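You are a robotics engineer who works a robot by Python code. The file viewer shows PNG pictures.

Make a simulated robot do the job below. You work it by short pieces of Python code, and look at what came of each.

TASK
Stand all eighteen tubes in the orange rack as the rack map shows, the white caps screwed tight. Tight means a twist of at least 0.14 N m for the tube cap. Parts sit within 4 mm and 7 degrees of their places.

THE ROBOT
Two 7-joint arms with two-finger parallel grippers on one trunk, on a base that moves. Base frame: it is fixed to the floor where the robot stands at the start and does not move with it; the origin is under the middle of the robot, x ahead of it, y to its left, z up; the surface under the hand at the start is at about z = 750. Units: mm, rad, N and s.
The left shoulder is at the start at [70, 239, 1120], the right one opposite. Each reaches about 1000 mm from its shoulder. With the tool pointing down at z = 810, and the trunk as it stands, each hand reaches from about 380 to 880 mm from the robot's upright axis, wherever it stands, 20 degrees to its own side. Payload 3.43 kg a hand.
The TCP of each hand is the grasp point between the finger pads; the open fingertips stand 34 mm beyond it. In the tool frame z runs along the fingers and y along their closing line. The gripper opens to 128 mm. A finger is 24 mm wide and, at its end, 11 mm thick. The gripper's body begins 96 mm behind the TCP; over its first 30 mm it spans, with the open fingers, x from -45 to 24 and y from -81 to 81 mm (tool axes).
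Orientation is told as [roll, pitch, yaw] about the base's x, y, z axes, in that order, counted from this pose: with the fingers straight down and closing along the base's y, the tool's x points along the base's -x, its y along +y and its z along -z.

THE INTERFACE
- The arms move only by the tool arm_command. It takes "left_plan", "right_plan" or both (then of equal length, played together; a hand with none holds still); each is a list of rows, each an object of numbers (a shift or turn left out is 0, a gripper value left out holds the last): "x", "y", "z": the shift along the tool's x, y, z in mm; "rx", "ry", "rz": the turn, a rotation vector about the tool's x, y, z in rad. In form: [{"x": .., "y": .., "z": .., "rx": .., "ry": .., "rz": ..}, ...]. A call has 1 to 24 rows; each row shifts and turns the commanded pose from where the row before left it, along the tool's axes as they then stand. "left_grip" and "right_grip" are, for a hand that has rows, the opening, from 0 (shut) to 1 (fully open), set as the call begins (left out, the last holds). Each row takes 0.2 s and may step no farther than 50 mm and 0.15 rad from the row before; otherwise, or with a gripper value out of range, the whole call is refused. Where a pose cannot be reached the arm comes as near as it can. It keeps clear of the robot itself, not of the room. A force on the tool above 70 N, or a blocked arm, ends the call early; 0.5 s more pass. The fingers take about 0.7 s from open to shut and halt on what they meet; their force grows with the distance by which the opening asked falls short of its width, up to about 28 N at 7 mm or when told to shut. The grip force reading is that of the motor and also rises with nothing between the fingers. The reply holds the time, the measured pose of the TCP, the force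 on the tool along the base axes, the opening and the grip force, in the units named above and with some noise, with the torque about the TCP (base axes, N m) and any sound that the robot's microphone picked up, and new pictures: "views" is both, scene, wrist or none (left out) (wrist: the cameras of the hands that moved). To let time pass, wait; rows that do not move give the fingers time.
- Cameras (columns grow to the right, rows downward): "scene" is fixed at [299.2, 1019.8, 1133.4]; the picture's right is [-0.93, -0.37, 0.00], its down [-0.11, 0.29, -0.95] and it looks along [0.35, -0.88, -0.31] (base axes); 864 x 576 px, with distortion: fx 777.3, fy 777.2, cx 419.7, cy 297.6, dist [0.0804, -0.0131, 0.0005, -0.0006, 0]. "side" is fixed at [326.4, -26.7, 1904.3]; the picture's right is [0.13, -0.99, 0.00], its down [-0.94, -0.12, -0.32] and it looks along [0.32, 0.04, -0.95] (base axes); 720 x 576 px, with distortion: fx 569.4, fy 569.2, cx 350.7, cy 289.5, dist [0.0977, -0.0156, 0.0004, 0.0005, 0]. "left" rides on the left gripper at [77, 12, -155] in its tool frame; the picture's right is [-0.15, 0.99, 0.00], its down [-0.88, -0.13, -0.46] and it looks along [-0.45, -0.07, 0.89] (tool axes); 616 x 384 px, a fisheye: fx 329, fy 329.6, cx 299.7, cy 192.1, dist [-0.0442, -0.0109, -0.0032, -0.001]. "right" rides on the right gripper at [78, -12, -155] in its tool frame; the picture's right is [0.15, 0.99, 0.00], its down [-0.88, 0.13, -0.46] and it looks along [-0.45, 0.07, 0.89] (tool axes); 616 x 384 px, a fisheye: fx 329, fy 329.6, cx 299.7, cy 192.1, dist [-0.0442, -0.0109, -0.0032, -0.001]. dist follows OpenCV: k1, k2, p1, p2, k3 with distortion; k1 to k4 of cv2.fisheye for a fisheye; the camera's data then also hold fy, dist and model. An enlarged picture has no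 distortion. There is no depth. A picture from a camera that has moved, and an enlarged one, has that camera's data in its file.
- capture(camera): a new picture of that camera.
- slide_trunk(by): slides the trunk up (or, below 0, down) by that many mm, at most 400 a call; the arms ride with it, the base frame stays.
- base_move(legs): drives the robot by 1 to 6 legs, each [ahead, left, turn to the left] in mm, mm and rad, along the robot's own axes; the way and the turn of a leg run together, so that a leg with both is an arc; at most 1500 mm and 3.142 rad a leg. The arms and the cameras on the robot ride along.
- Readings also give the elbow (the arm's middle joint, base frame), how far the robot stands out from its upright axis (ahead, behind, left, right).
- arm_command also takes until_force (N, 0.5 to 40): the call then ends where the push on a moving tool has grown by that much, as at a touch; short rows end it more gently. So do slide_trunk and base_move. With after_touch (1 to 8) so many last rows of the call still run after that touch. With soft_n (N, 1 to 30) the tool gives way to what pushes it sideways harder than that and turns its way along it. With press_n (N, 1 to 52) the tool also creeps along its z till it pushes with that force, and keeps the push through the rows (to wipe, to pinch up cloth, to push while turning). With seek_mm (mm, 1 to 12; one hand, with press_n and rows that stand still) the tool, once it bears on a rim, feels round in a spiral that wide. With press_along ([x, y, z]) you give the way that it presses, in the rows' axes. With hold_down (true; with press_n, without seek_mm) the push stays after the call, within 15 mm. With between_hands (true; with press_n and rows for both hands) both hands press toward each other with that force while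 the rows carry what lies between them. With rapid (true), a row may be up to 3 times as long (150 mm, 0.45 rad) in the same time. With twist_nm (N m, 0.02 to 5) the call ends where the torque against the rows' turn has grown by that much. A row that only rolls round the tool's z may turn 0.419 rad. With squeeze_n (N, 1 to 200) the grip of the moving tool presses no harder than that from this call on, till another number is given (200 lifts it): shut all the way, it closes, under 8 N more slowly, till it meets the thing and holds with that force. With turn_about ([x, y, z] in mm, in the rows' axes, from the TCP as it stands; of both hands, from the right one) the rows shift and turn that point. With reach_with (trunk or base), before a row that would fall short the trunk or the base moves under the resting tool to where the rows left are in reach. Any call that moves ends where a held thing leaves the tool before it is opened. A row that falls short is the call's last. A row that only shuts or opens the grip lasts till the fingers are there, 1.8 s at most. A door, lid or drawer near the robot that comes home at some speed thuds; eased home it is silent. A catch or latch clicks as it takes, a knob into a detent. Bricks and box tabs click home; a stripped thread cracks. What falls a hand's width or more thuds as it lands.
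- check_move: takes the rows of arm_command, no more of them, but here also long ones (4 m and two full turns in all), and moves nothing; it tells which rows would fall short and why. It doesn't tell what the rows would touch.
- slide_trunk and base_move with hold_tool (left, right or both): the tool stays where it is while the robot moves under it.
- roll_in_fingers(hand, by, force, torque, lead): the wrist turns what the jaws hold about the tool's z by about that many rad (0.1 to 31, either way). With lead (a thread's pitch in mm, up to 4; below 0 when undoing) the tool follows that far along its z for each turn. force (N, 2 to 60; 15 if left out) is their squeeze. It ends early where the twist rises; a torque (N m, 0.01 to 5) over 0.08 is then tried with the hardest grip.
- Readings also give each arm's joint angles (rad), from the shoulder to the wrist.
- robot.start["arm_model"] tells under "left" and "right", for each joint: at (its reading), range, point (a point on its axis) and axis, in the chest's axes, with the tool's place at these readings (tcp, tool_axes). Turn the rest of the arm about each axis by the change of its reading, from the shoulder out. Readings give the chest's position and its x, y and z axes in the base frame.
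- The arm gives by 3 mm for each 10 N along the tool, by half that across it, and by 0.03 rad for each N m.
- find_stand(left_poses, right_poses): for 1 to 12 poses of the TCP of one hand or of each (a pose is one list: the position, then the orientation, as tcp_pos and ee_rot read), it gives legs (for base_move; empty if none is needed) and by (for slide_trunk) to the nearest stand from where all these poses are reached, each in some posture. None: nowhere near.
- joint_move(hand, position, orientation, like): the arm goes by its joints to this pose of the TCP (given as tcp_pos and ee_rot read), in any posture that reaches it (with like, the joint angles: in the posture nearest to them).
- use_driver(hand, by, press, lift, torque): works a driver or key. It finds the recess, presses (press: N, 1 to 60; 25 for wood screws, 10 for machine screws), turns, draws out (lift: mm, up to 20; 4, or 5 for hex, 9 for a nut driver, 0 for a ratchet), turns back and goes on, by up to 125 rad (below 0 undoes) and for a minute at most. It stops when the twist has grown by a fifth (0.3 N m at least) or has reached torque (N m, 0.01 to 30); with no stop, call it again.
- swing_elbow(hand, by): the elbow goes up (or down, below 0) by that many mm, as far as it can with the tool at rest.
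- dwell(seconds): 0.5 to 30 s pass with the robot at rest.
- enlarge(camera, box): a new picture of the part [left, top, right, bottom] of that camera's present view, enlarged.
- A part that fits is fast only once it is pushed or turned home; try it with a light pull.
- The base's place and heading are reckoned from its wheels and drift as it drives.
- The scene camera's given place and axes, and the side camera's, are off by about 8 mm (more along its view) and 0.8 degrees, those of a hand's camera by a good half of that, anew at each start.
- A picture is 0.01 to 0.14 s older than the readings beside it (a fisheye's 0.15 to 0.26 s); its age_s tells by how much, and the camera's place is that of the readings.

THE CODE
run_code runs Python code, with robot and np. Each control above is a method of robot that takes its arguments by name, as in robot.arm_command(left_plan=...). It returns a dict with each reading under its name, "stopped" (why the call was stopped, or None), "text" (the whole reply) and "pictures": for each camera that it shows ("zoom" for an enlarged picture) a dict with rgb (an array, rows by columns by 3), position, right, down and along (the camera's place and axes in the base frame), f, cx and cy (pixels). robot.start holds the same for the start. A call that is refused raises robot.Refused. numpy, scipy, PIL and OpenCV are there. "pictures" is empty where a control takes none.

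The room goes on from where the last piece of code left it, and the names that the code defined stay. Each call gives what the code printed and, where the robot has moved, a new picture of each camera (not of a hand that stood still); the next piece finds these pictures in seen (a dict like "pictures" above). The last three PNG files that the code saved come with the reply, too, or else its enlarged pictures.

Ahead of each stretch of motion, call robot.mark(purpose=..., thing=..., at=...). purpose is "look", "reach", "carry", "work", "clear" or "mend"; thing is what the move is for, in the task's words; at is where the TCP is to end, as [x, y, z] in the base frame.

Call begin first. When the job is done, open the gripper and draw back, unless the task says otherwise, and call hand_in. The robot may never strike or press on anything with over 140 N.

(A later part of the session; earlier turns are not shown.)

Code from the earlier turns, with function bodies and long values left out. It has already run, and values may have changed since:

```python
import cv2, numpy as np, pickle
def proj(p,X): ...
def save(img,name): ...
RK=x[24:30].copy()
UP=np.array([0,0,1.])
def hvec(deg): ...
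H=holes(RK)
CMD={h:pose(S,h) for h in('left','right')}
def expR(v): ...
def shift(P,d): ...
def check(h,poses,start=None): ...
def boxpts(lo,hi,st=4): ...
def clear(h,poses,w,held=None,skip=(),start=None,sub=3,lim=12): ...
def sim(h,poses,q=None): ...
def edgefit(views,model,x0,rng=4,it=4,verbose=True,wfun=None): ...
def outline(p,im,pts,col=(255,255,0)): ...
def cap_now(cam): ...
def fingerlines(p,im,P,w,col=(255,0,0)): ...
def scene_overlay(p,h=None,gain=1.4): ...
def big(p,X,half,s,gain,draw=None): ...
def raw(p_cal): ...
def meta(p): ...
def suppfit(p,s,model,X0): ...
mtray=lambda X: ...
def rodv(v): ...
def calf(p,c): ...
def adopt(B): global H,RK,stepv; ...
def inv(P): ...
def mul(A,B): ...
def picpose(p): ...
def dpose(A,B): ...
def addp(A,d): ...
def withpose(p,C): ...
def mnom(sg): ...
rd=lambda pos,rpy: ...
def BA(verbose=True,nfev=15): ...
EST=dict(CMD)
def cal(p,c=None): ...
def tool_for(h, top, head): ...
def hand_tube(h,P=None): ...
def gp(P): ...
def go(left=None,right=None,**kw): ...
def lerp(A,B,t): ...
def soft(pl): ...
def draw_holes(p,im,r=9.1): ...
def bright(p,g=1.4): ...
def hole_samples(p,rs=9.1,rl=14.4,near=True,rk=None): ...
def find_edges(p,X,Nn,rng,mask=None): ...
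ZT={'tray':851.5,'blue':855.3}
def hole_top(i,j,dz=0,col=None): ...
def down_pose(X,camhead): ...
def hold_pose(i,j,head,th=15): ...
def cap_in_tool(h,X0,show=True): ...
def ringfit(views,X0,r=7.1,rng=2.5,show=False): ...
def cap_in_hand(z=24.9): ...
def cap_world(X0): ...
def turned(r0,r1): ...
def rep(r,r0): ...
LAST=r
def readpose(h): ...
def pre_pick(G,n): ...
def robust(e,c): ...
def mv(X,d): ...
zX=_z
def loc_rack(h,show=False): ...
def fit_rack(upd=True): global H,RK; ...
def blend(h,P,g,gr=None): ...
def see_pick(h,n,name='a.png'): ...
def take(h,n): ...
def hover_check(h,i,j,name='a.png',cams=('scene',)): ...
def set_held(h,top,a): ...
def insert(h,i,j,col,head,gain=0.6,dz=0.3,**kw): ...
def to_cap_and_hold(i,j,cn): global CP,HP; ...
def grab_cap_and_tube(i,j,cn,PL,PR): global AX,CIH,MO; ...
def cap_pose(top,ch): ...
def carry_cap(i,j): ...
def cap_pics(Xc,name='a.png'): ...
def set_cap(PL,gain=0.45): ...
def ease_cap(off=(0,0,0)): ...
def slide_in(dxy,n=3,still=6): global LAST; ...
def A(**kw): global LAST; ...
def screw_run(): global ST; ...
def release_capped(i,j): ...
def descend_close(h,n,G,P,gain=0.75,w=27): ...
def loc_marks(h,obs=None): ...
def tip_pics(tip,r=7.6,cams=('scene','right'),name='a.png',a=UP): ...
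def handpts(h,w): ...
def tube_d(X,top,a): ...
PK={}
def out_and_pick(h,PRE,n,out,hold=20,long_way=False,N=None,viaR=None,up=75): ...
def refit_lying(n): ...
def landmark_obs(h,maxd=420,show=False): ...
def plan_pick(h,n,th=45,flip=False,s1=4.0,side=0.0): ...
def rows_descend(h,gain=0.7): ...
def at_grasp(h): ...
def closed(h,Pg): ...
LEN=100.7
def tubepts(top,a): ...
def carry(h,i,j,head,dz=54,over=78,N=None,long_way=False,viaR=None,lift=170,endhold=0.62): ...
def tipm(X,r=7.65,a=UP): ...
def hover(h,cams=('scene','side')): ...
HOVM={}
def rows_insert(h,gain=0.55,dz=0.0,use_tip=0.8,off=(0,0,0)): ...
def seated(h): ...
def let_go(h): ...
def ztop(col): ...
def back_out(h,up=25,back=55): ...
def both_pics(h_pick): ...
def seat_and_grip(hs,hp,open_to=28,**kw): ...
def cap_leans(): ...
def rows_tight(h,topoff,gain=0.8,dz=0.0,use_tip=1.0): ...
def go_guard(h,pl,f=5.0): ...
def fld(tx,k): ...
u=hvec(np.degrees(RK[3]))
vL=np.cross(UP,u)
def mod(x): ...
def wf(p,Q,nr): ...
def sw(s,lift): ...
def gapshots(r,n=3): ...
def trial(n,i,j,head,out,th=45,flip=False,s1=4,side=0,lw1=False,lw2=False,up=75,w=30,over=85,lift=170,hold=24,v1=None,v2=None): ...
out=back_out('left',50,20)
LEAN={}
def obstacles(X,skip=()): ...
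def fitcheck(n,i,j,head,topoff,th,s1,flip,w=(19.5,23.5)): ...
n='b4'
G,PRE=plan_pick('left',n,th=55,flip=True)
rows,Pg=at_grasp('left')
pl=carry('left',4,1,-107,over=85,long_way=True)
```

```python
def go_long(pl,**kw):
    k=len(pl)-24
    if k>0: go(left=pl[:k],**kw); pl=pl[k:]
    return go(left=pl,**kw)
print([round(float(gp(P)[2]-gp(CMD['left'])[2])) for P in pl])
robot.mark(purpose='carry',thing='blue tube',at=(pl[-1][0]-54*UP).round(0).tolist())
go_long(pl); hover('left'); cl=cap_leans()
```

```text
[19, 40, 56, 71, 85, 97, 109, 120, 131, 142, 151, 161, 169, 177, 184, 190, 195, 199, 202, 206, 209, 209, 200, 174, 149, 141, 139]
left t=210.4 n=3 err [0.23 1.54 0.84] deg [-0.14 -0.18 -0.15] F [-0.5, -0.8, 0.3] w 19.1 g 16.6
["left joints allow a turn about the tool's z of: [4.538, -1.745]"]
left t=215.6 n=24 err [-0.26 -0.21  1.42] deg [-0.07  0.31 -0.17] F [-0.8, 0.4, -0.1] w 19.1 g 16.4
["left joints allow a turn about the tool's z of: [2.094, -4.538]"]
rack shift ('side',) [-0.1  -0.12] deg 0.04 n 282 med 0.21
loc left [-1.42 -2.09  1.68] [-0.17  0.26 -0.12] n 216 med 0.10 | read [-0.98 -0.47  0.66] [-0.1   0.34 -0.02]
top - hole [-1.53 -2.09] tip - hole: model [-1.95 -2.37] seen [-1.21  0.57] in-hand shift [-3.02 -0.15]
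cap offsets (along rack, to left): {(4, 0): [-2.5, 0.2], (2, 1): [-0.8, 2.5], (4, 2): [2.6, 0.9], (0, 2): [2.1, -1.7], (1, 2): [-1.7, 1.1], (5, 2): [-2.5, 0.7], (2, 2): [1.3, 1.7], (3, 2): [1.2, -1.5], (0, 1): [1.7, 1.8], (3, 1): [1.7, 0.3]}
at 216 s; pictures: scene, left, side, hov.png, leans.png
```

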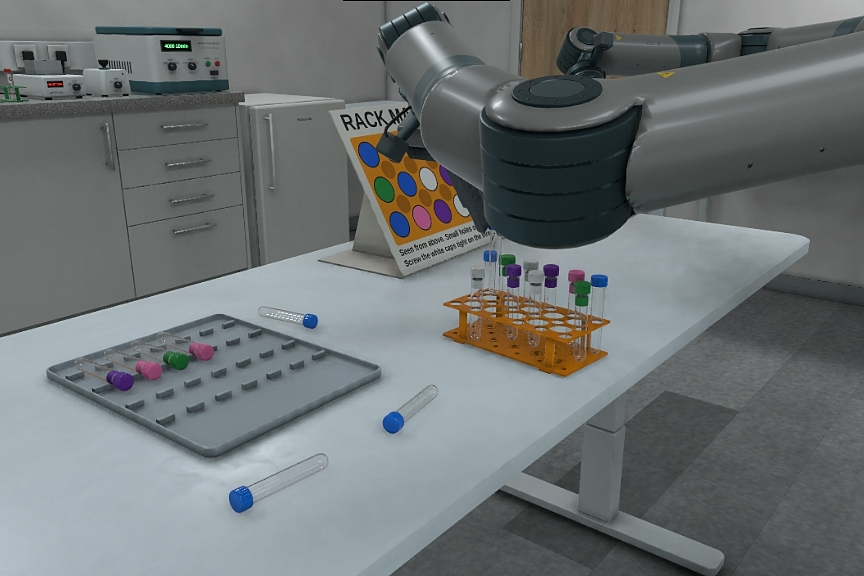

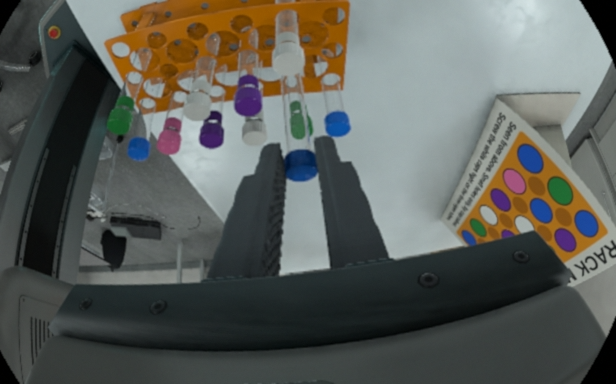

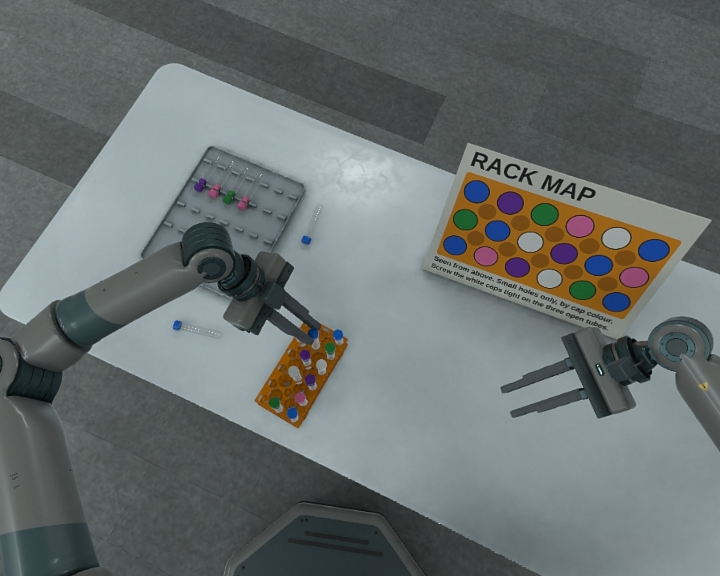

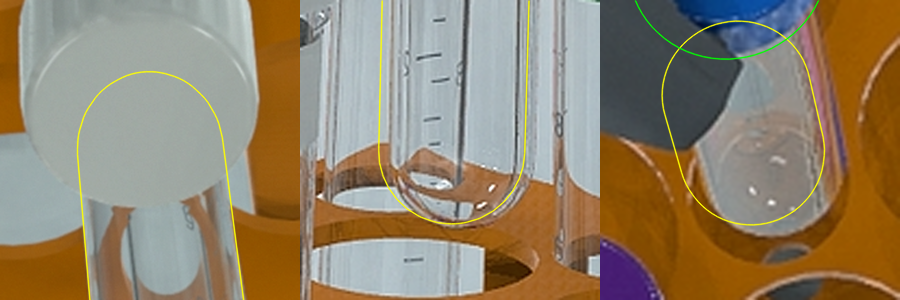

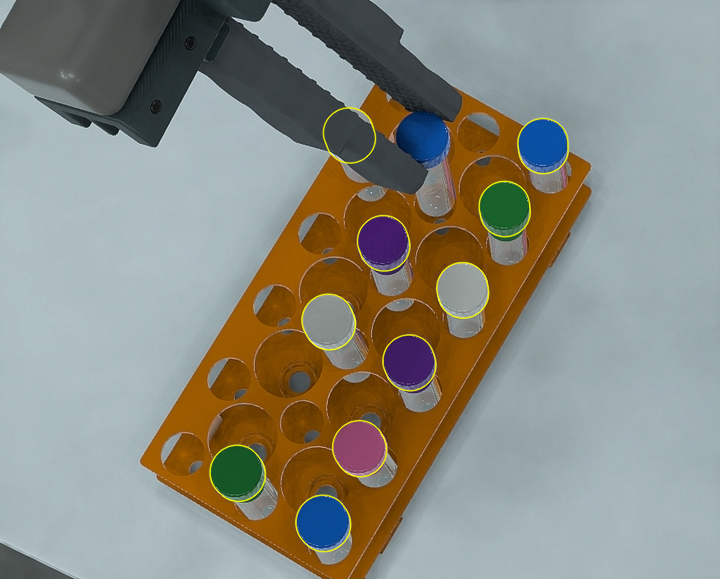

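```python
def hover2(h='left',cams=('side','scene'),x0=(0,0,0)):
    n,i,j,head=PK[h]; top,a=hand_tube(h); tip=top-(LEN-7.65)*a
    V=[zX(c,tip,50) for c in cams]
    def wf(p,Q,nr):
        dn=(proj(p,tip-10*a)-proj(p,tip))[0]; dn/=np.linalg.norm(dn); s=p['f']/((tip-p['position'])@p['along'])
        return (nr@dn>-0.2)&((Q-proj(p,tip)[0])@dn>-6*s)
    x=edgefit(V,lambda x:tipm(tip+x,a=a),np.array(x0,float),rng=1.6,it=4,verbose=False,wfun=wf); tip2=tip+x
    print('tip shift',x,'tip - hole',(tip2-H[i,j])[:2],'top - hole',(top-H[i,j])[:2]); T=[]
    for q in V+[zX(h,tip,50)]:
        s=q['f']/((tip-q['position'])@q['along']); half=int(16*s); q=big(q,tip2,half,200/half,1.3); im=q['rgb']; outline(q,im,tipm(tip2,a=a)); T.append(cv2.resize(im,(400,400)))
    save(np.hstack(T),'hov.png'); HOVM[h]=(top,tip,tip2)
hover2(); print(LAST['left_elbow'],LAST['left_joint angles'])
```

```text
tip shift [ 0.18  0.58 -1.09] tip - hole [-1.78 -1.78] top - hole [-1.53 -2.09]
[413.4, 490.7, 1052.6] [1.344, 0.696, -1.22, 1.737, 1.895, -1.395, -0.862]
at 216 s; pictures: hov.png
```

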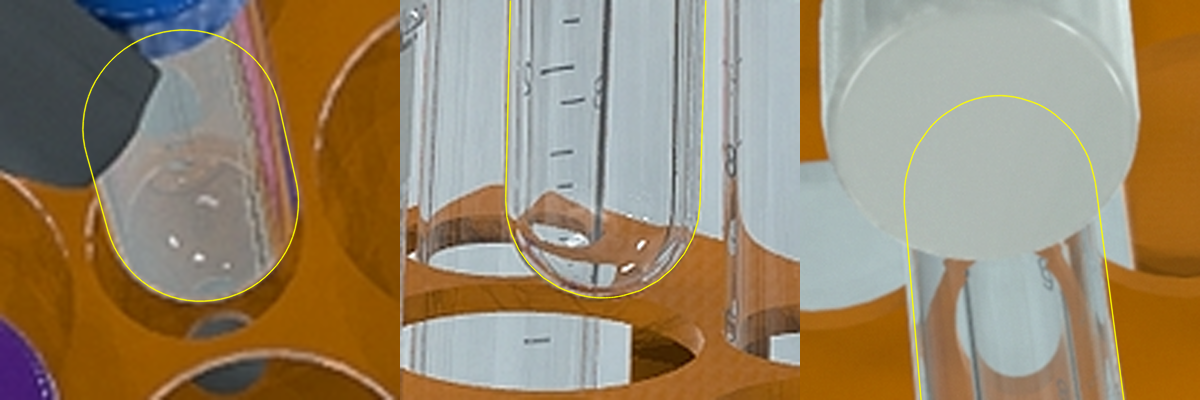

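```python
pl=rows_tight('left',1.5,gain=0.65,dz=0.5)
go_guard('left',pl); seated('left'); cl=cap_leans()
top,a=hand_tube('left'); p=zX('left',top,75); save(bright(p,1.3),'a.png')
```

```text
clearance (12 rows): [(('hand', (3, 1)), (3.0, 12)), (('hand', (4, 0)), (4.5, 12))]
left t=218.4 n=12 err [ 1.81  0.77 -0.06] deg [-0.19  0.07 -0.25] F [-0.3, -0.3, 2.2] w 19.1 g 16.5
["left joints allow a turn about the tool's z of: [2.094, -4.538]"]
rack shift ('side',) [ 0.83 -0.04] deg 0.20 n 236 med 0.20
loc left [ 1.02 -0.32  0.3 ] [-0.17  0.08 -0.17] n 162 med 0.12 | read [ 1.14  0.37 -1.72] [-0.21  0.06 -0.14]
top - seat [ 1.36 -1.08  0.87] F [-0.3, -0.3, 2.2] T [0.02, -0.01, 0.02]
cap offsets (along rack, to left): {(4, 0): [-2.1, 0.3], (2, 1): [-0.9, 2.5], (4, 2): [2.8, 1.0], (0, 2): [2.2, -1.8], (1, 2): [-1.9, 1.1], (5, 2): [-2.4, 0.7], (2, 2): [2.0, 2.3], (3, 2): [1.0, -2.1], (0, 1): [1.9, 1.8], (3, 1): [2.8, 0.1]}
at 218 s; pictures: scene, left, side, leans.png, a.png
```

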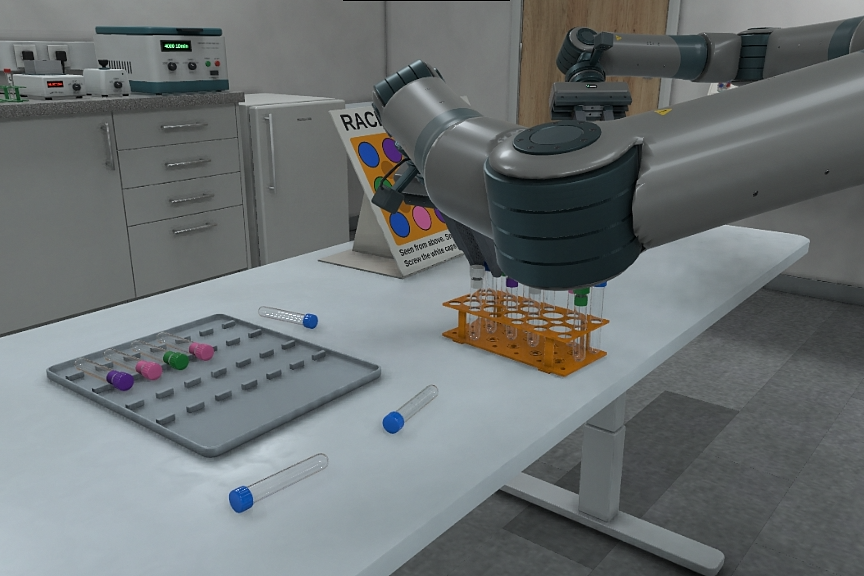

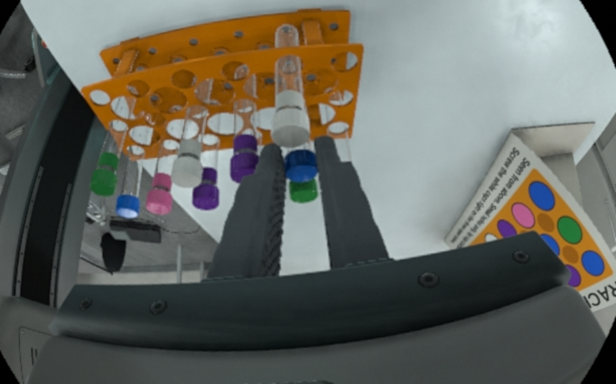

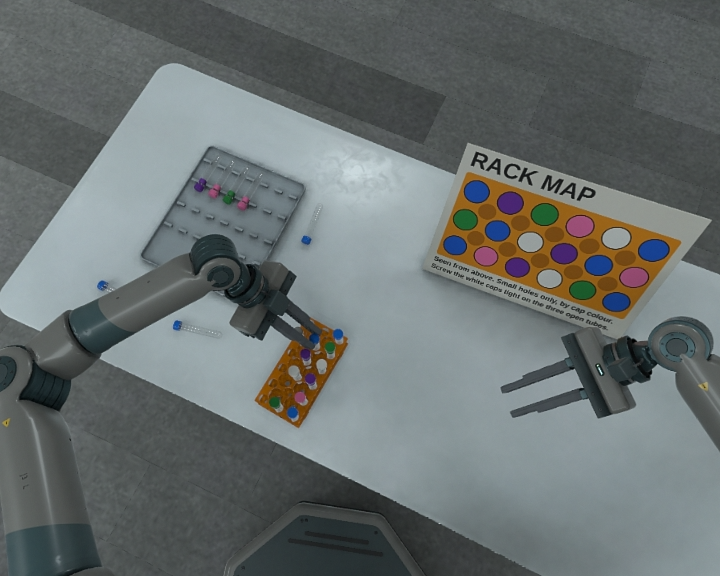

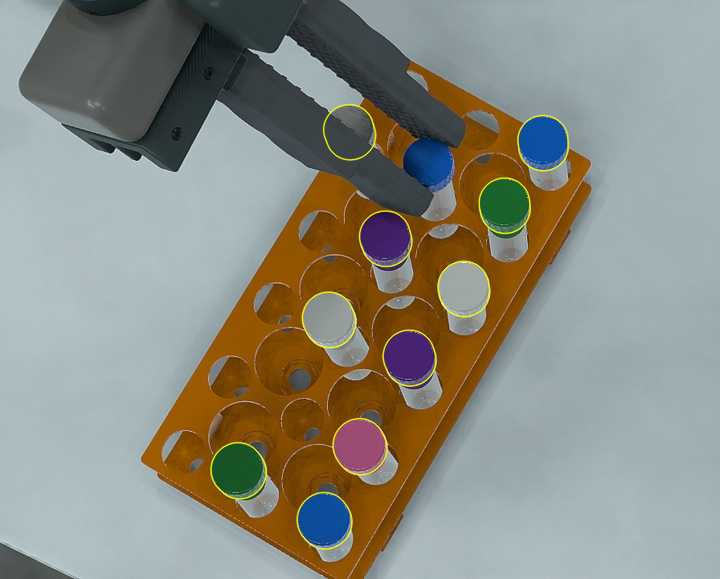

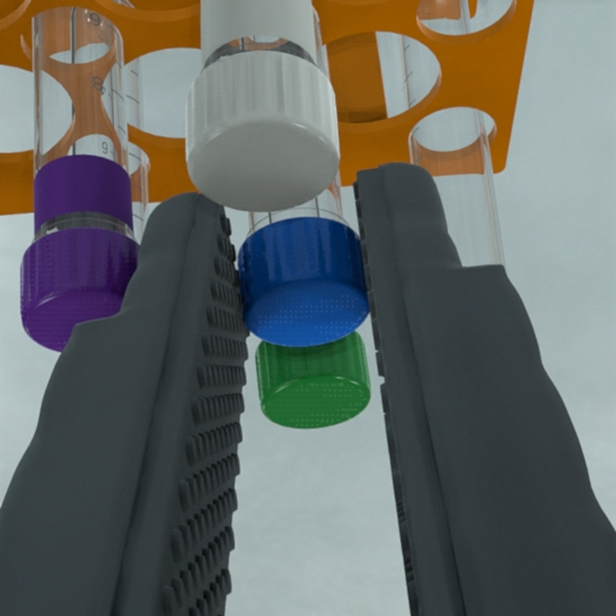

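```python
LEAN.update(cl)
robot.mark(purpose='clear',thing='blue tube',at=CMD['left'][0].round(0).tolist())
r=go(left=[CMD['left']],lg=22.6,views='wrist'); let_go('left'); gapshots(r,0)
cl=cap_leans(); LEAN.update(cl)
R90=np.degrees(RK[3])-90
out=back_out('left',55,10)
for lw2 in (False,True): trial('b2',1,1,R90,out,th=45,lw2=lw2,w=22.8,hold=28)
```

```text
left t=219.2 n=1 err [ 1.7   2.26 -1.15] deg [-0.14  0.05 -0.08] F [0.3, 0.3, -0.4] w 22.7 g 0.0
["left joints allow a turn about the tool's z of: [2.094, -4.538]"]
[0.235]
cap offsets (along rack, to left): {(4, 0): [-2.1, 0.3], (2, 1): [-0.8, 2.5], (4, 2): [2.8, 1.0], (0, 2): [2.2, -1.7], (1, 2): [-1.9, 1.1], (5, 2): [-2.4, 0.6], (2, 2): [1.9, 2.3], (3, 2): [1.0, -2.1], (0, 1): [1.9, 1.8], (3, 1): [-2.0, -0.5], (4, 1): [2.2, 0.9]}
clearance (13 rows): [(('hand', (4, 1)), (0.0, 1)), (('hand', (3, 1)), (4.0, 1)), (('hand', (4, 0)), (8.2, 1)), (('hand', 'b2'), (11.9, 13))]
sim end q [ 1.04  1.06 -1.18  1.33  2.11 -1.37 -1.57] margin (0.49, 8) err 0.0
before centring [ 9.45  0.   25.8 ] [ 0.71  0.   -0.71]
clearance (25 rows): [(('tube', 'rack'), (10.2, 25)), (('tube', (0, 1)), (14.8, 24)), (('tube', (1, 2)), (15.8, 24)), (('tube', (2, 1)), (15.9, 25))]
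sim end q [ 1.54  0.94 -1.62  1.96  2.22 -1.09  2.01] margin (0.48, 8) err 0.0
clearance (1 rows): [(('hand', (0, 1)), (1.5, 1)), (('hand', (2, 1)), (2.4, 1))]
clearance (13 rows): [(('hand', (4, 1)), (0.0, 1)), (('hand', (3, 1)), (4.0, 1)), (('hand', (4, 0)), (8.2, 1)), (('hand', 'b2'), (11.9, 13))]
sim end q [ 1.04  1.06 -1.18  1.33  2.11 -1.37 -1.57] margin (0.49, 8) err 0.0
before centring [ 9.45  0.   25.8 ] [ 0.71  0.   -0.71]
clearance (28 rows): [(('tube', 'rack'), (10.2, 28)), (('tube', (0, 1)), (14.8, 27)), (('tube', (1, 2)), (15.8, 27)), (('tube', (2, 1)), (15.9, 28))]
sim end q [ 0.7   0.36 -0.19  1.92  1.7  -2.01 -3.  ] margin (0.0, 14) err 301.5
clearance (1 rows): [(('hand', (0, 1)), (1.5, 1)), (('hand', (2, 1)), (2.4, 1))]
at 219 s; pictures: scene, left, side, gap.png, leans.png
```

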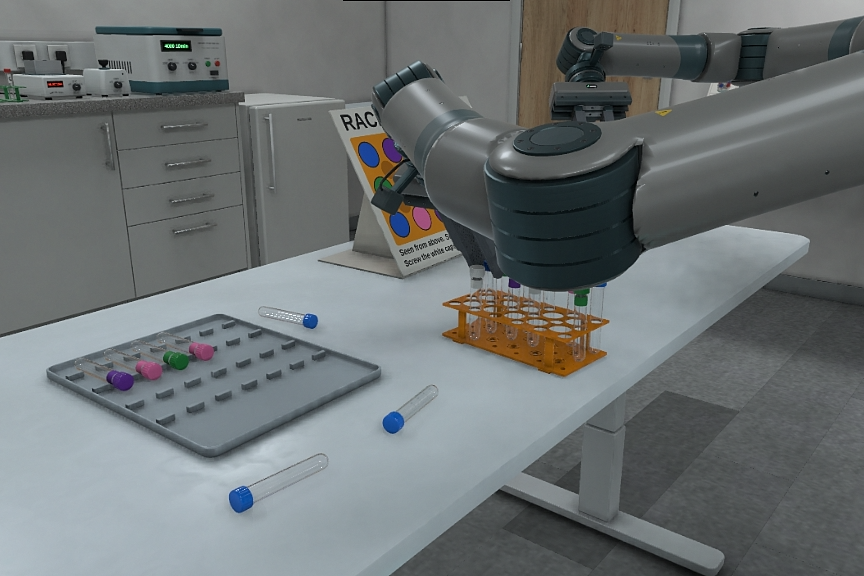

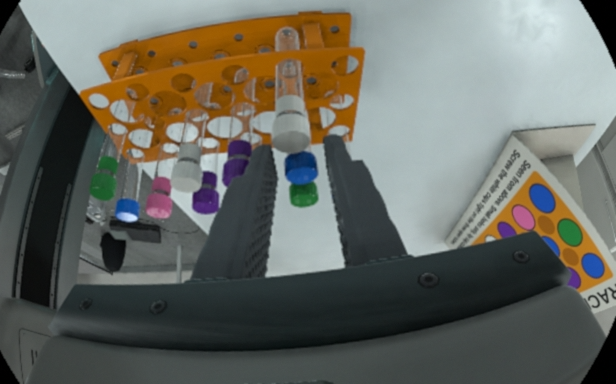

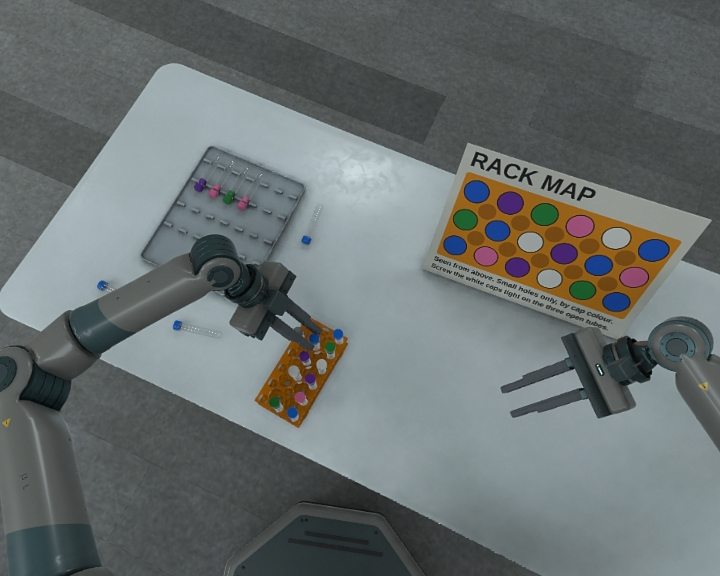

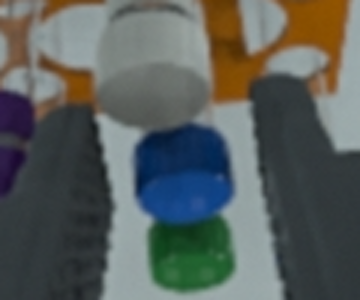

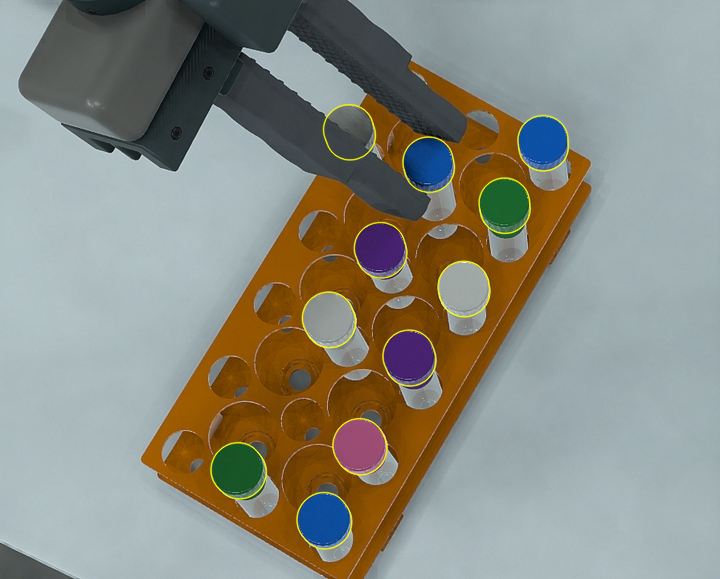

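```python
print([ (j['range']) for j in robot.start['arm_model']['left']['joints']] if 'joints' in robot.start['arm_model']['left'] else robot.start['arm_model']['left'])
RY=np.degrees(RK[3])
for th in (55,58):
    for head in (RY+180,RY+188):
        for to in (0,): fitcheck('b2',1,1,head,to,th,4,False,w=(19.5,31))
for th in (55,58):
    for head in (RY+180,RY+188):
        print('---',th,head); trial('b2',1,1,head,out,th=th,w=22.8,hold=28,over=70)
```

```text
{'at': [1.77989, 1.04004, -1.1774, 2.06368, 1.9628, -2.01027, 1.13359], 'range': [[-1.15192, 2.96706], [-0.40143, 2.56563], [-2.56563, 2.56563], [0.03491, 2.51327], [-2.86234, 2.86234], [-2.00713, 2.00713], [-3.00197, 3.00197]], 'point': [[65.6, 162.2, 0.8], [65.6, 238.3, 0.9], [129.2, 349.2, 14.7], [300.3, 592.5, 64.8], [366.3, 521.7, 122.3], [453.4, 333.9, 220.0], [453.8, 334.0, 165.0]], 'axis': [[0.0, -1.0, -0.001], [-0.2114, -0.001, 0.9774], [-0.4947, -0.8623, -0.1079], [0.5184, -0.1932, -0.833], [-0.3805, 0.8203, -0.427], [-0.9058, -0.4237, -0.0069], [-0.007, -0.0013, 1.0]], 'slides': [False, False, False, False, False, False, False], 'tcp': [455.0, 334.2, -16.0], 'tool_axes': [[-1.0, -0.0004, -0.007], [-0.0004, 1.0, 0.0013], [0.007, 0.0013, -1.0]]}
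158.0997678170233 0 55 4 [{(2, 1): 1.5, (1, 2): 1.9, (2, 2): 5.3}, {(2, 1): 5.6, (1, 2): -3.8, (2, 2): 2.4}] pick {'table': 2.1}
166.0997678170233 0 55 4 [{(2, 1): 1.5, (1, 2): 1.3, (2, 2): 6.8}, {(2, 1): 5.6, (1, 2): -4.3, (2, 2): 1.8}] pick {'table': 2.1}
158.0997678170233 0 58 4 [{(2, 1): 2.6, (1, 2): 1.9, (2, 2): 6.2}, {(2, 1): 6.3, (1, 2): -3.8, (2, 2): 3.4}] pick {'table': 2.1}
166.0997678170233 0 58 4 [{(2, 1): 2.6, (1, 2): 1.3}, {(2, 1): 6.3, (1, 2): -4.3, (2, 2): 2.7}] pick {'table': 2.1}
--- 55 158.0997678170233
clearance (13 rows): [(('hand', (4, 1)), (0.0, 1)), (('hand', (3, 1)), (4.0, 1)), (('hand', (4, 0)), (8.2, 1))]
sim end q [ 0.96  1.03 -1.11  1.19  2.26 -1.45 -1.71] margin (0.44, 8) err 0.0
before centring [ 8.07  0.   26.36] [ 0.57  0.   -0.82]
clearance (18 rows): [(('tube', 'rack'), (10.2, 18)), (('tube', (0, 1)), (15.1, 16)), (('tube', (1, 2)), (15.5, 16)), (('tube', (2, 1)), (15.6, 15))]
sim end q [ 1.81  0.33 -1.94  1.6   2.23 -1.72  0.77] margin (0.18, 12) err 0.0
clearance (1 rows): [(('hand', (2, 1)), (1.3, 1)), (('hand', (1, 2)), (2.2, 1)), (('hand', (2, 2)), (5.4, 1))]
--- 55 166.0997678170233
clearance (13 rows): [(('hand', (4, 1)), (0.0, 1)), (('hand', (3, 1)), (4.0, 1)), (('hand', (4, 0)), (8.2, 1))]
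sim end q [ 0.96  1.03 -1.11  1.19  2.26 -1.45 -1.71] margin (0.44, 8) err 0.0
before centring [ 8.07  0.   26.36] [ 0.57  0.   -0.82]
clearance (19 rows): [(('tube', 'rack'), (10.2, 19)), (('tube', (0, 1)), (14.8, 17)), (('tube', (2, 1)), (14.9, 16)), (('tube', (1, 2)), (15.7, 19))]
sim end q [ 1.79  0.38 -1.91  1.59  2.25 -1.7   0.88] margin (0.2, 13) err 0.0
clearance (1 rows): [(('hand', (2, 1)), (1.3, 1)), (('hand', (1, 2)), (1.6, 1)), (('hand', (2, 2)), (7.0, 1))]
--- 58 158.0997678170233
clearance (13 rows): [(('hand', (4, 1)), (0.0, 1)), (('hand', (3, 1)), (4.0, 1)), (('hand', (4, 0)), (8.2, 1))]
sim end q [ 0.94  1.01 -1.08  1.14  2.29 -1.49 -1.74] margin (0.42, 8) err 0.0
before centring [ 7.67  0.   26.58] [ 0.53 -0.   -0.85]
clearance (18 rows): [(('tube', 'rack'), (10.2, 18)), (('tube', (0, 1)), (15.1, 16)), (('tube', (1, 2)), (15.5, 16)), (('tube', (2, 1)), (15.6, 15))]
sim end q [ 1.8   0.36 -1.9   1.64  2.18 -1.7   0.81] margin (0.19, 12) err 0.0
clearance (1 rows): [(('hand', (1, 2)), (2.2, 1)), (('hand', (2, 1)), (2.4, 1)), (('hand', (2, 2)), (6.4, 1))]
--- 58 166.0997678170233
clearance (13 rows): [(('hand', (4, 1)), (0.0, 1)), (('hand', (3, 1)), (4.0, 1)), (('hand', (4, 0)), (8.2, 1))]
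sim end q [ 0.94  1.01 -1.08  1.14  2.29 -1.49 -1.74] margin (0.42, 8) err 0.0
before centring [ 7.67  0.   26.58] [ 0.53 -0.   -0.85]
clearance (19 rows): [(('tube', 'rack'), (10.2, 19)), (('tube', (0, 1)), (14.8, 17)), (('tube', (2, 1)), (14.9, 16)), (('tube', (1, 2)), (15.7, 19))]
sim end q [ 1.78  0.4  -1.87  1.64  2.2  -1.69  0.92] margin (0.21, 13) err 0.0
clearance (1 rows): [(('hand', (1, 2)), (1.6, 1)), (('hand', (2, 1)), (2.5, 1)), (('hand', (2, 2)), (7.5, 1))]
at 219 s; pictures: none, as the robot has not moved
```

```python
n='b2'
EST['left']=loc_rack('left'); blend('left',EST['left'],0.5,0.3)
G,PRE=plan_pick('left',n,th=56)
out=back_out('left',55,10)
pl=out_and_pick('left',PRE,n,out,hold=28,up=85)
clear('left',pl,22.8); sim('left',pl); print(check('left',pl+[G]))
robot.mark(purpose='reach',thing='blue tube',at=G[0].round(0).tolist())
go(left=pl)
EST['left']=loc_marks('left'); see_pick('left',n)
fit_rack(); cl=cap_leans(); LEAN.update(cl)
```

```text
loc left [ 1.63  1.06 -1.76] [-0.17  0.04 -0.05] n 170 med 0.09 | read [ 1.14  1.71 -2.05] [-0.2   0.09 -0.04]
clearance (13 rows): [(('hand', (4, 1)), (0.7, 1)), (('hand', (3, 1)), (4.6, 1)), (('hand', (4, 0)), (7.1, 1))]
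sim end q [ 0.99  1.04 -1.1   1.17  2.28 -1.5  -1.7 ] margin (0.42, 8) err 0.0
every row is in reach
left t=223.0 n=13 err [ 1.02  3.85 -1.23] deg [-0.11 -0.19  0.14] F [-0.8, 0.1, 0.7] w 22.7 g 0.0
["left joints allow a turn about the tool's z of: [1.396, -4.887]"]
marks left 1 [-0.9   2.08 -1.9 ] [-0.11 -0.19  0.22] max res 0.3 | read [-0.61  2.37 -2.78] [-0.11 -0.19  0.22]
tube top in tool [16.49  0.84 49.67]
rack shift ('side',) [ 0.02 -0.11] deg 0.08 n 308 med 0.21
cap offsets (along rack, to left): {(4, 0): [-2.5, 0.1], (2, 1): [-1.0, 2.4], (4, 2): [2.7, 0.9], (0, 2): [2.0, -1.7], (1, 2): [-2.1, 1.1], (5, 2): [-2.5, 0.6], (2, 2): [1.8, 2.3], (3, 2): [0.8, -2.1], (0, 1): [1.9, 2.0], (3, 1): [-2.1, -0.4], (4, 1): [2.0, 1.0]}
at 223 s; pictures: scene, left, side, a.png, leans.png
```

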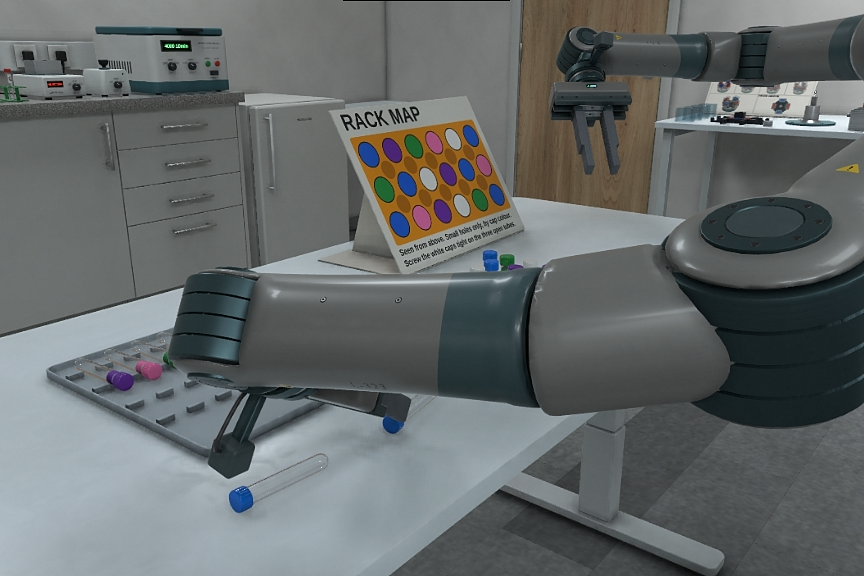

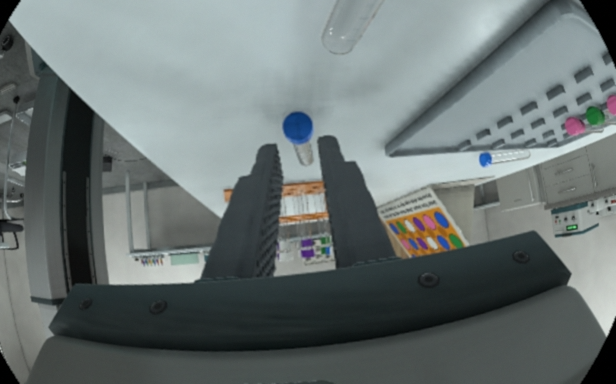

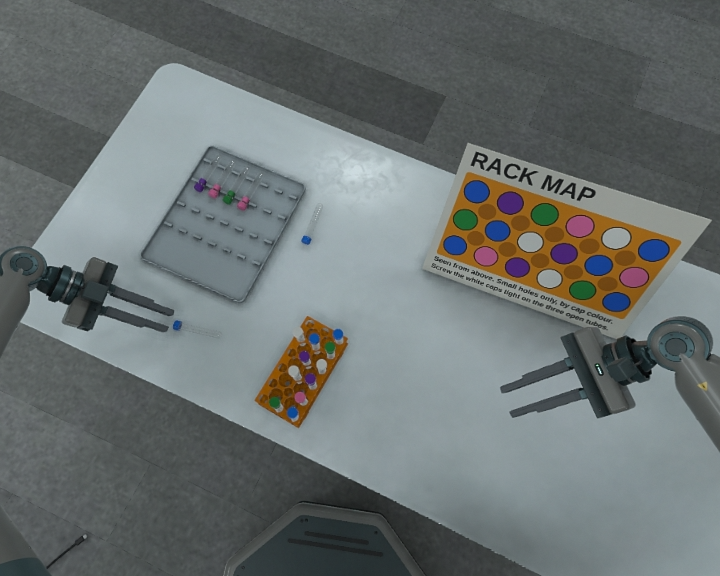

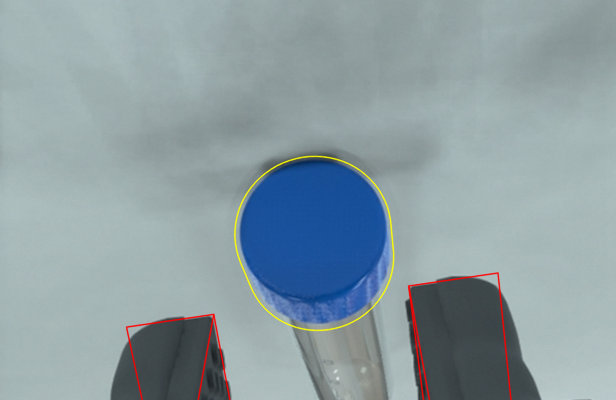

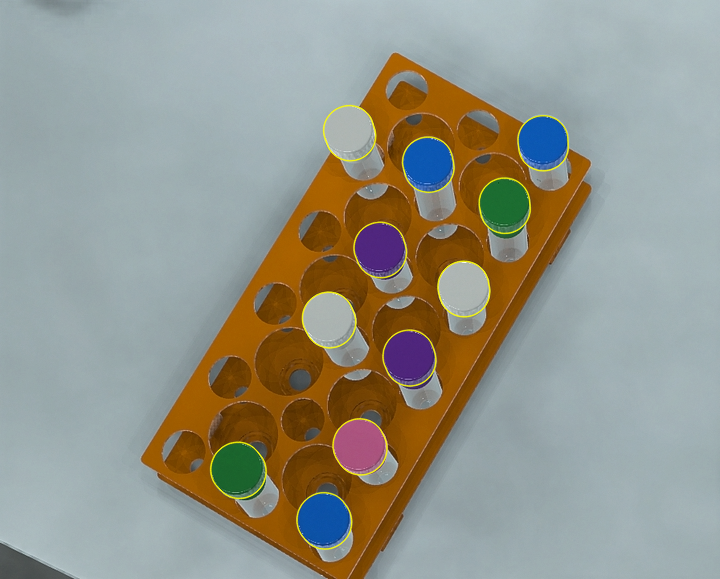

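```python
P=EST['left']; cb=boxpts([57,-8,-185],[102,32,-140],10)
p=zX('scene',P[0]+P[1]@np.array([77,12,-160.]),120); im=bright(p,1.2); outline(p,im,cb@P[1].T+P[0]); save(im,'a.png')
print({k:round(float(v),1) for k,v in obstacles(cb@G[1].T+G[0]).items() if v<60})
```

```text
{'table': 30.3, 'b1': 19.2}
at 223 s; pictures: a.png
```

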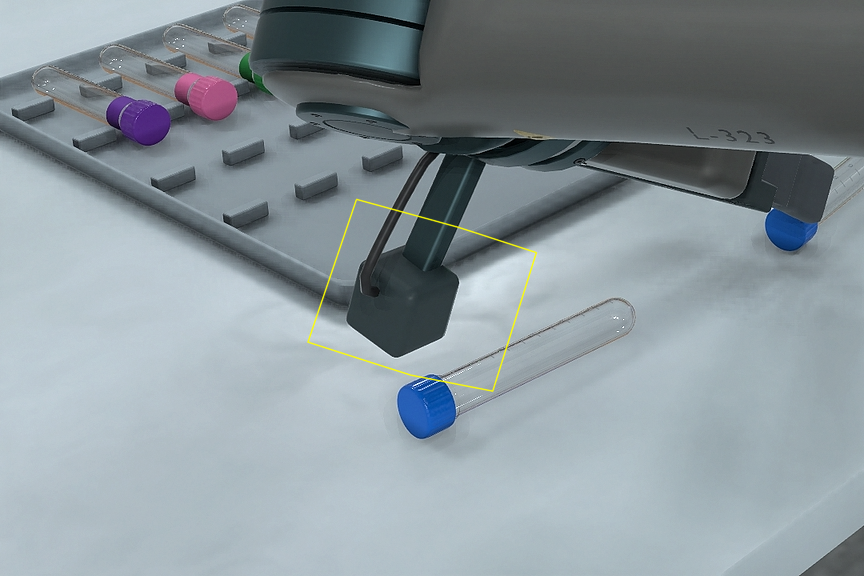

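```python
go(left=rows_descend('left',0.6),lg=30)
rows,Pg=at_grasp('left')
r=go(left=rows,lg=13.0)
save(closed('left',Pg),'a.png')
RY=np.degrees(RK[3])
pl=carry('left',1,1,RY+180,over=76)
```

```text
clearance (4 rows): [(('hand', 'b2'), (1.2, 2)), (('hand', 'table'), (2.1, 4))]
left t=224.1 n=4 err [ 1.3  -0.61  1.71] deg [-0.22 -0.15  0.15] F [0.3, -0.5, -0.2] w 30.3 g 0.1
["left joints allow a turn about the tool's z of: [1.396, -5.061]"]
marks left 1 [ 0.35 -1.66  1.8 ] [-0.23 -0.1   0.2 ] max res 0.5 | read [ 0.87 -1.36  0.58] [-0.23 -0.1   0.2 ]
at grasp: err world [ 0.35 -1.66  1.8 ] tool [-2.4   0.51  0.27]
left t=225.0 n=1 err [0.6  0.69 1.51] deg [ 0.33  0.2  -0.24] F [0.6, 0.1, 0.0] w 18.9 g 21.7
["left joints allow a turn about the tool's z of: [1.396, -5.061]"]
before centring [ 8.36 -0.14 26.58] [ 0.56 -0.   -0.83]
cap in the wrist picture: across [-0.5  -0.11] -> [ 7.89  0.   26.42]
clearance (18 rows): [(('tube', 'rack'), (10.2, 18)), (('tube', (0, 1)), (15.1, 15)), (('tube', (1, 2)), (15.6, 16)), (('tube', (2, 1)), (16.0, 18))]
sim end q [ 1.81  0.34 -1.92  1.61  2.21 -1.72  0.79] margin (0.17, 12) err 0.0
every row is in reach
at 225 s; pictures: scene, left, side, a.png
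```

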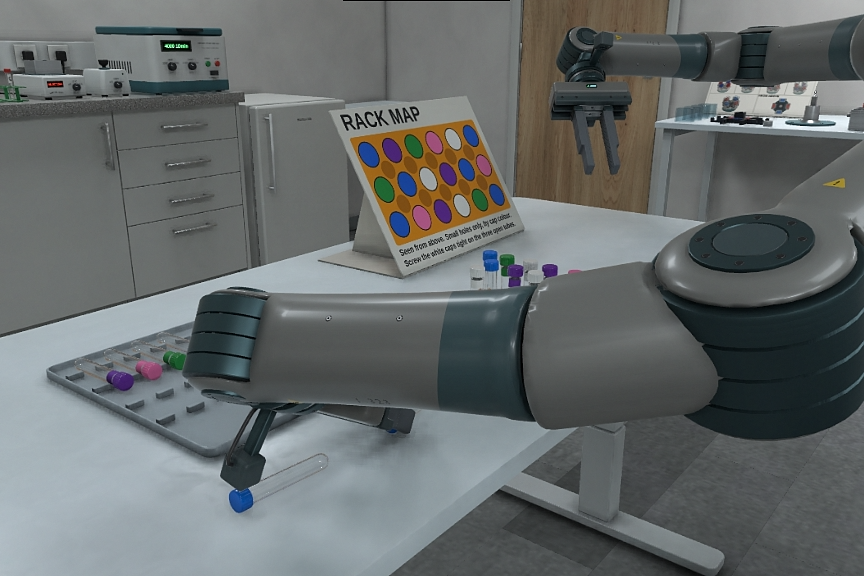

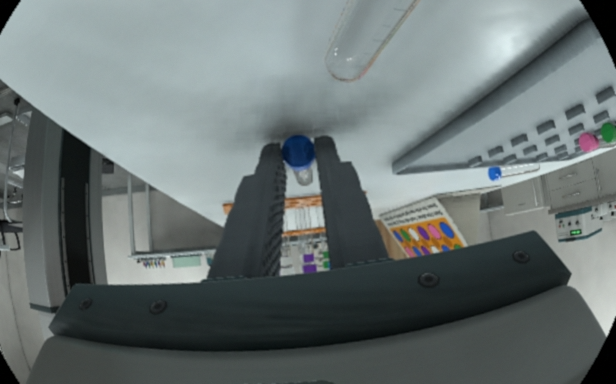

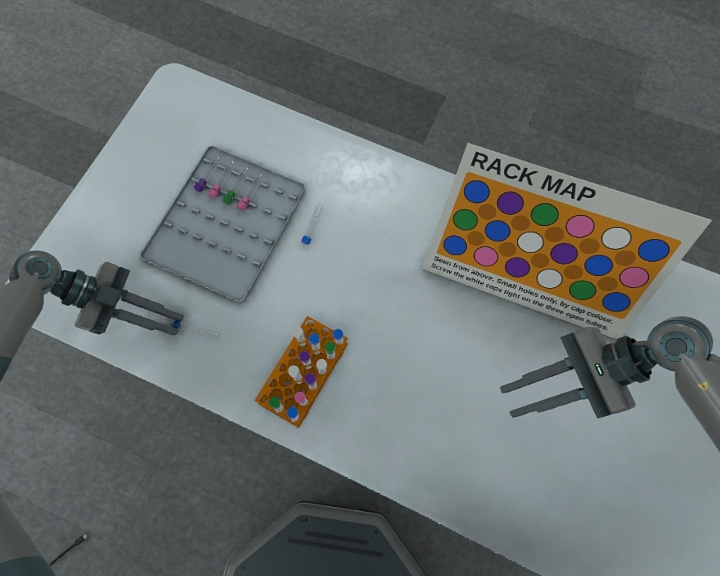

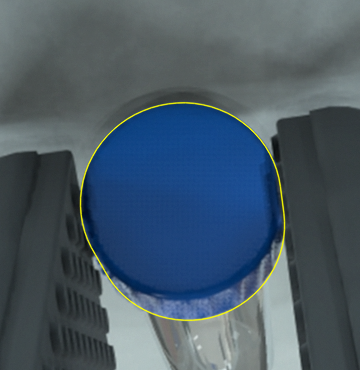

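```python
robot.mark(purpose='carry',thing='blue tube',at=(pl[-1][0]-54*UP).round(0).tolist())
go(left=pl); hover('left')
```

```text
left t=229.8 n=18 err [-1.04 -0.31 -1.07] deg [ 0.06  0.26 -0.26] F [0.4, -0.1, 0.1] w 18.9 g 22.3
["left joints allow a turn about the tool's z of: [3.84, -2.618]"]
rack shift ('side',) [-0.19 -0.09] deg -0.02 n 102 med 0.21
loc left [-0.84 -1.69 -2.31] [ 0.06  0.13 -0.21] n 24 med 0.21 | read [-1.25 -1.46 -2.5 ] [ 0.11  0.21 -0.16]
top - hole [-0.78 -1.69] tip - hole: model [-0.99 -1.59] seen [-2.24 -3.02] in-hand shift [-0.62 -1.8 ]
at 230 s; pictures: scene, left, side, hov.png
```

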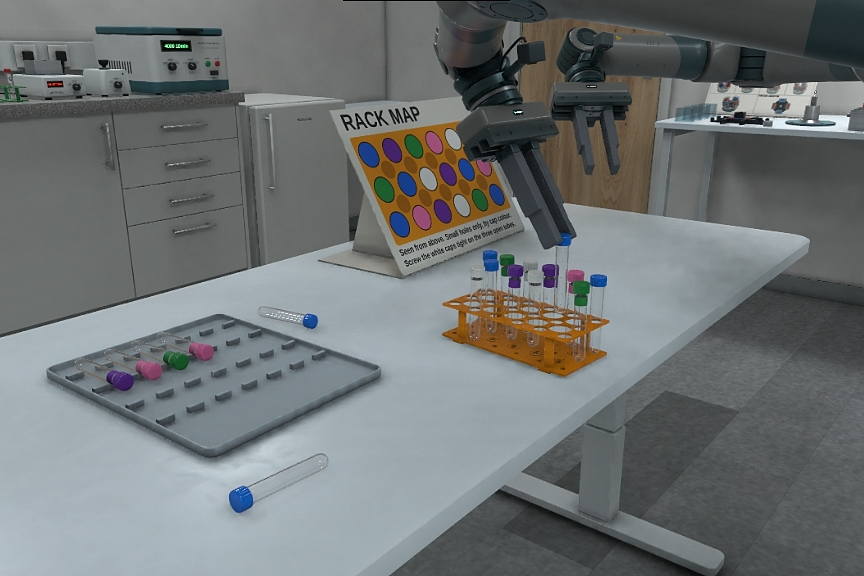

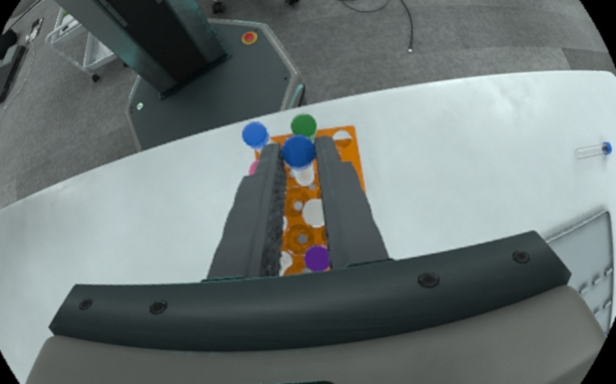

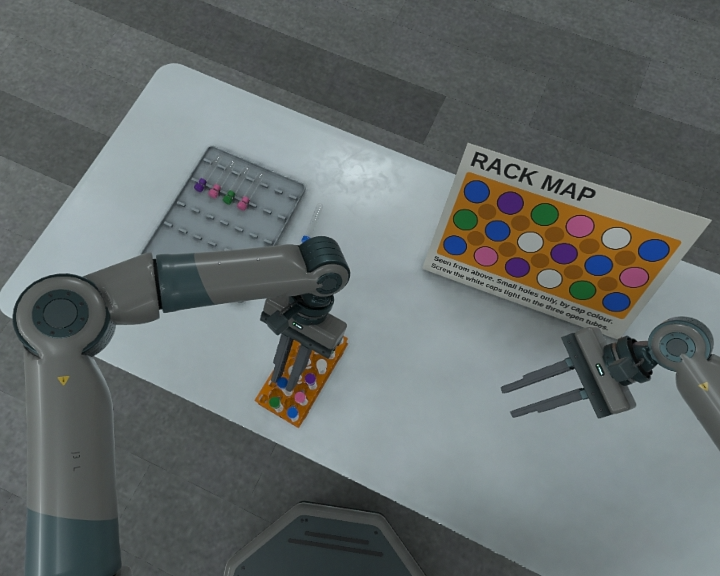

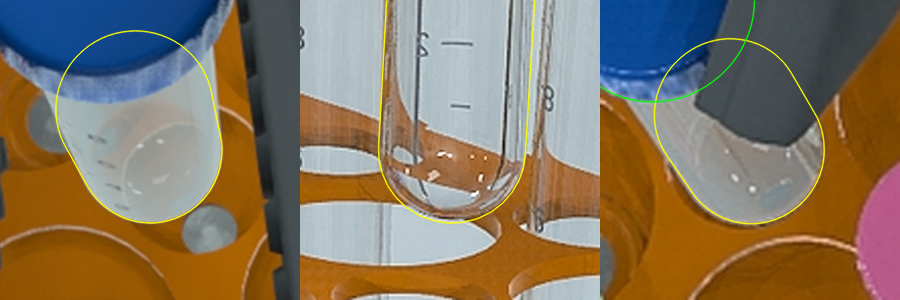

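```python
def rows_tight2(h,off,gain=0.65,dz=0.0,use_tip=1.0):
    n,i,j,head=PK[h]; top,tip,tip2=HOVM[h]; set_held(h,top,top-(tip+use_tip*(tip2-tip))); blend(h,EST[h],gain,0.4)
    u=hvec(np.degrees(RK[3])); o=off[0]*u+off[1]*np.cross(UP,u); topw=np.r_[H[i,j,:2],ZT['tray']+dz]+o; ax=topw-(np.r_[H[i,j,:2],761.5]+0.05*o); ax/=np.linalg.norm(ax)
    T=tool_for(h,topw,head); Q=rodv(np.cross(UP,ax)); T=(topw+Q@(T[0]-topw),Q@T[1]); d=CMD[h][0][2]-T[0][2]
    zs=[d-4]+list(np.linspace(d-4,5,10)[1:])+[1.5,0]
    pl=[lerp(shift(CMD[h],[0,0,-4]),shift(T,zs[0]*ax),0.85)]+[shift(T,z*ax) for z in zs[1:]]
    clear(h,pl,19,lim=9,skip=('rack',)); return pl
pl=rows_tight2('left',(0,1.8),gain=0.7,dz=0.0)
go_guard('left',pl); seated('left')
top,a=hand_tube('left'); u=hvec(np.degrees(RK[3])); vL=np.cross(UP,u); print('top offset along/left',(top-H[1,1])@u,(top-H[1,1])@vL)
p=zX('left',top,75); save(bright(p,1.3),'a.png')
p=zX('scene',top-50*UP,60); im=bright(p,1.3); outline(p,im,tipm(np.r_[H[1,1,:2],761.55])); save(im,'b.png')
```

```text
clearance (12 rows): [(('hand', (2, 1)), (2.7, 12)), (('hand', (1, 2)), (4.0, 12)), (('hand', (2, 2)), (7.3, 12))]
left t=231.5 n=12 err [ 1.04  1.54 37.3 ] deg [ 0.31  0.05 -0.23] F [0.9, 0.1, 0.0] w 18.9 g 21.9
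STOPPED stopped in row 6 (left hand): the force on the tool changed by as much as was asked; the commanded pose now lies on the row's line, as far along as the tool got
["left joints allow a turn about the tool's z of: [3.84, -2.618]", "stopped in row 6 (left hand): the force on the tool changed by as much as was asked; the commanded pose now lies on the row's line, as far along as the tool got"]
rack shift ('side',) [-0.13  0.14] deg -0.30 n 89 med 0.20
loc left [0.79 0.59 0.03] [ 0.23 -0.01 -0.25] n 16 med 0.15 | read [1.07 0.86 0.  ] [ 0.34 -0.03 -0.24]
top - seat [ 1.42  1.88 36.58] F [0.9, 0.1, 0.0] T [0.03, 0.01, 0.0]
Traceback (most recent call last):
  File "code124", line 9, in <module>
    go_guard('left',pl); seated('left')
                         ~~~~~~^^^^^^^^
  File "code79", line 11, in seated
    if e[2]>3 or LAST[h+'_contact_force'][2]>10: raise RuntimeError('not seated?')
                                                 ^^^^^^^^^^^^^^^^^^^^^^^^^^^^^^^^^
RuntimeError: not seated?
at 231 s; pictures: scene, left, side, 1036_zoom.png, 1037_zoom.png
```

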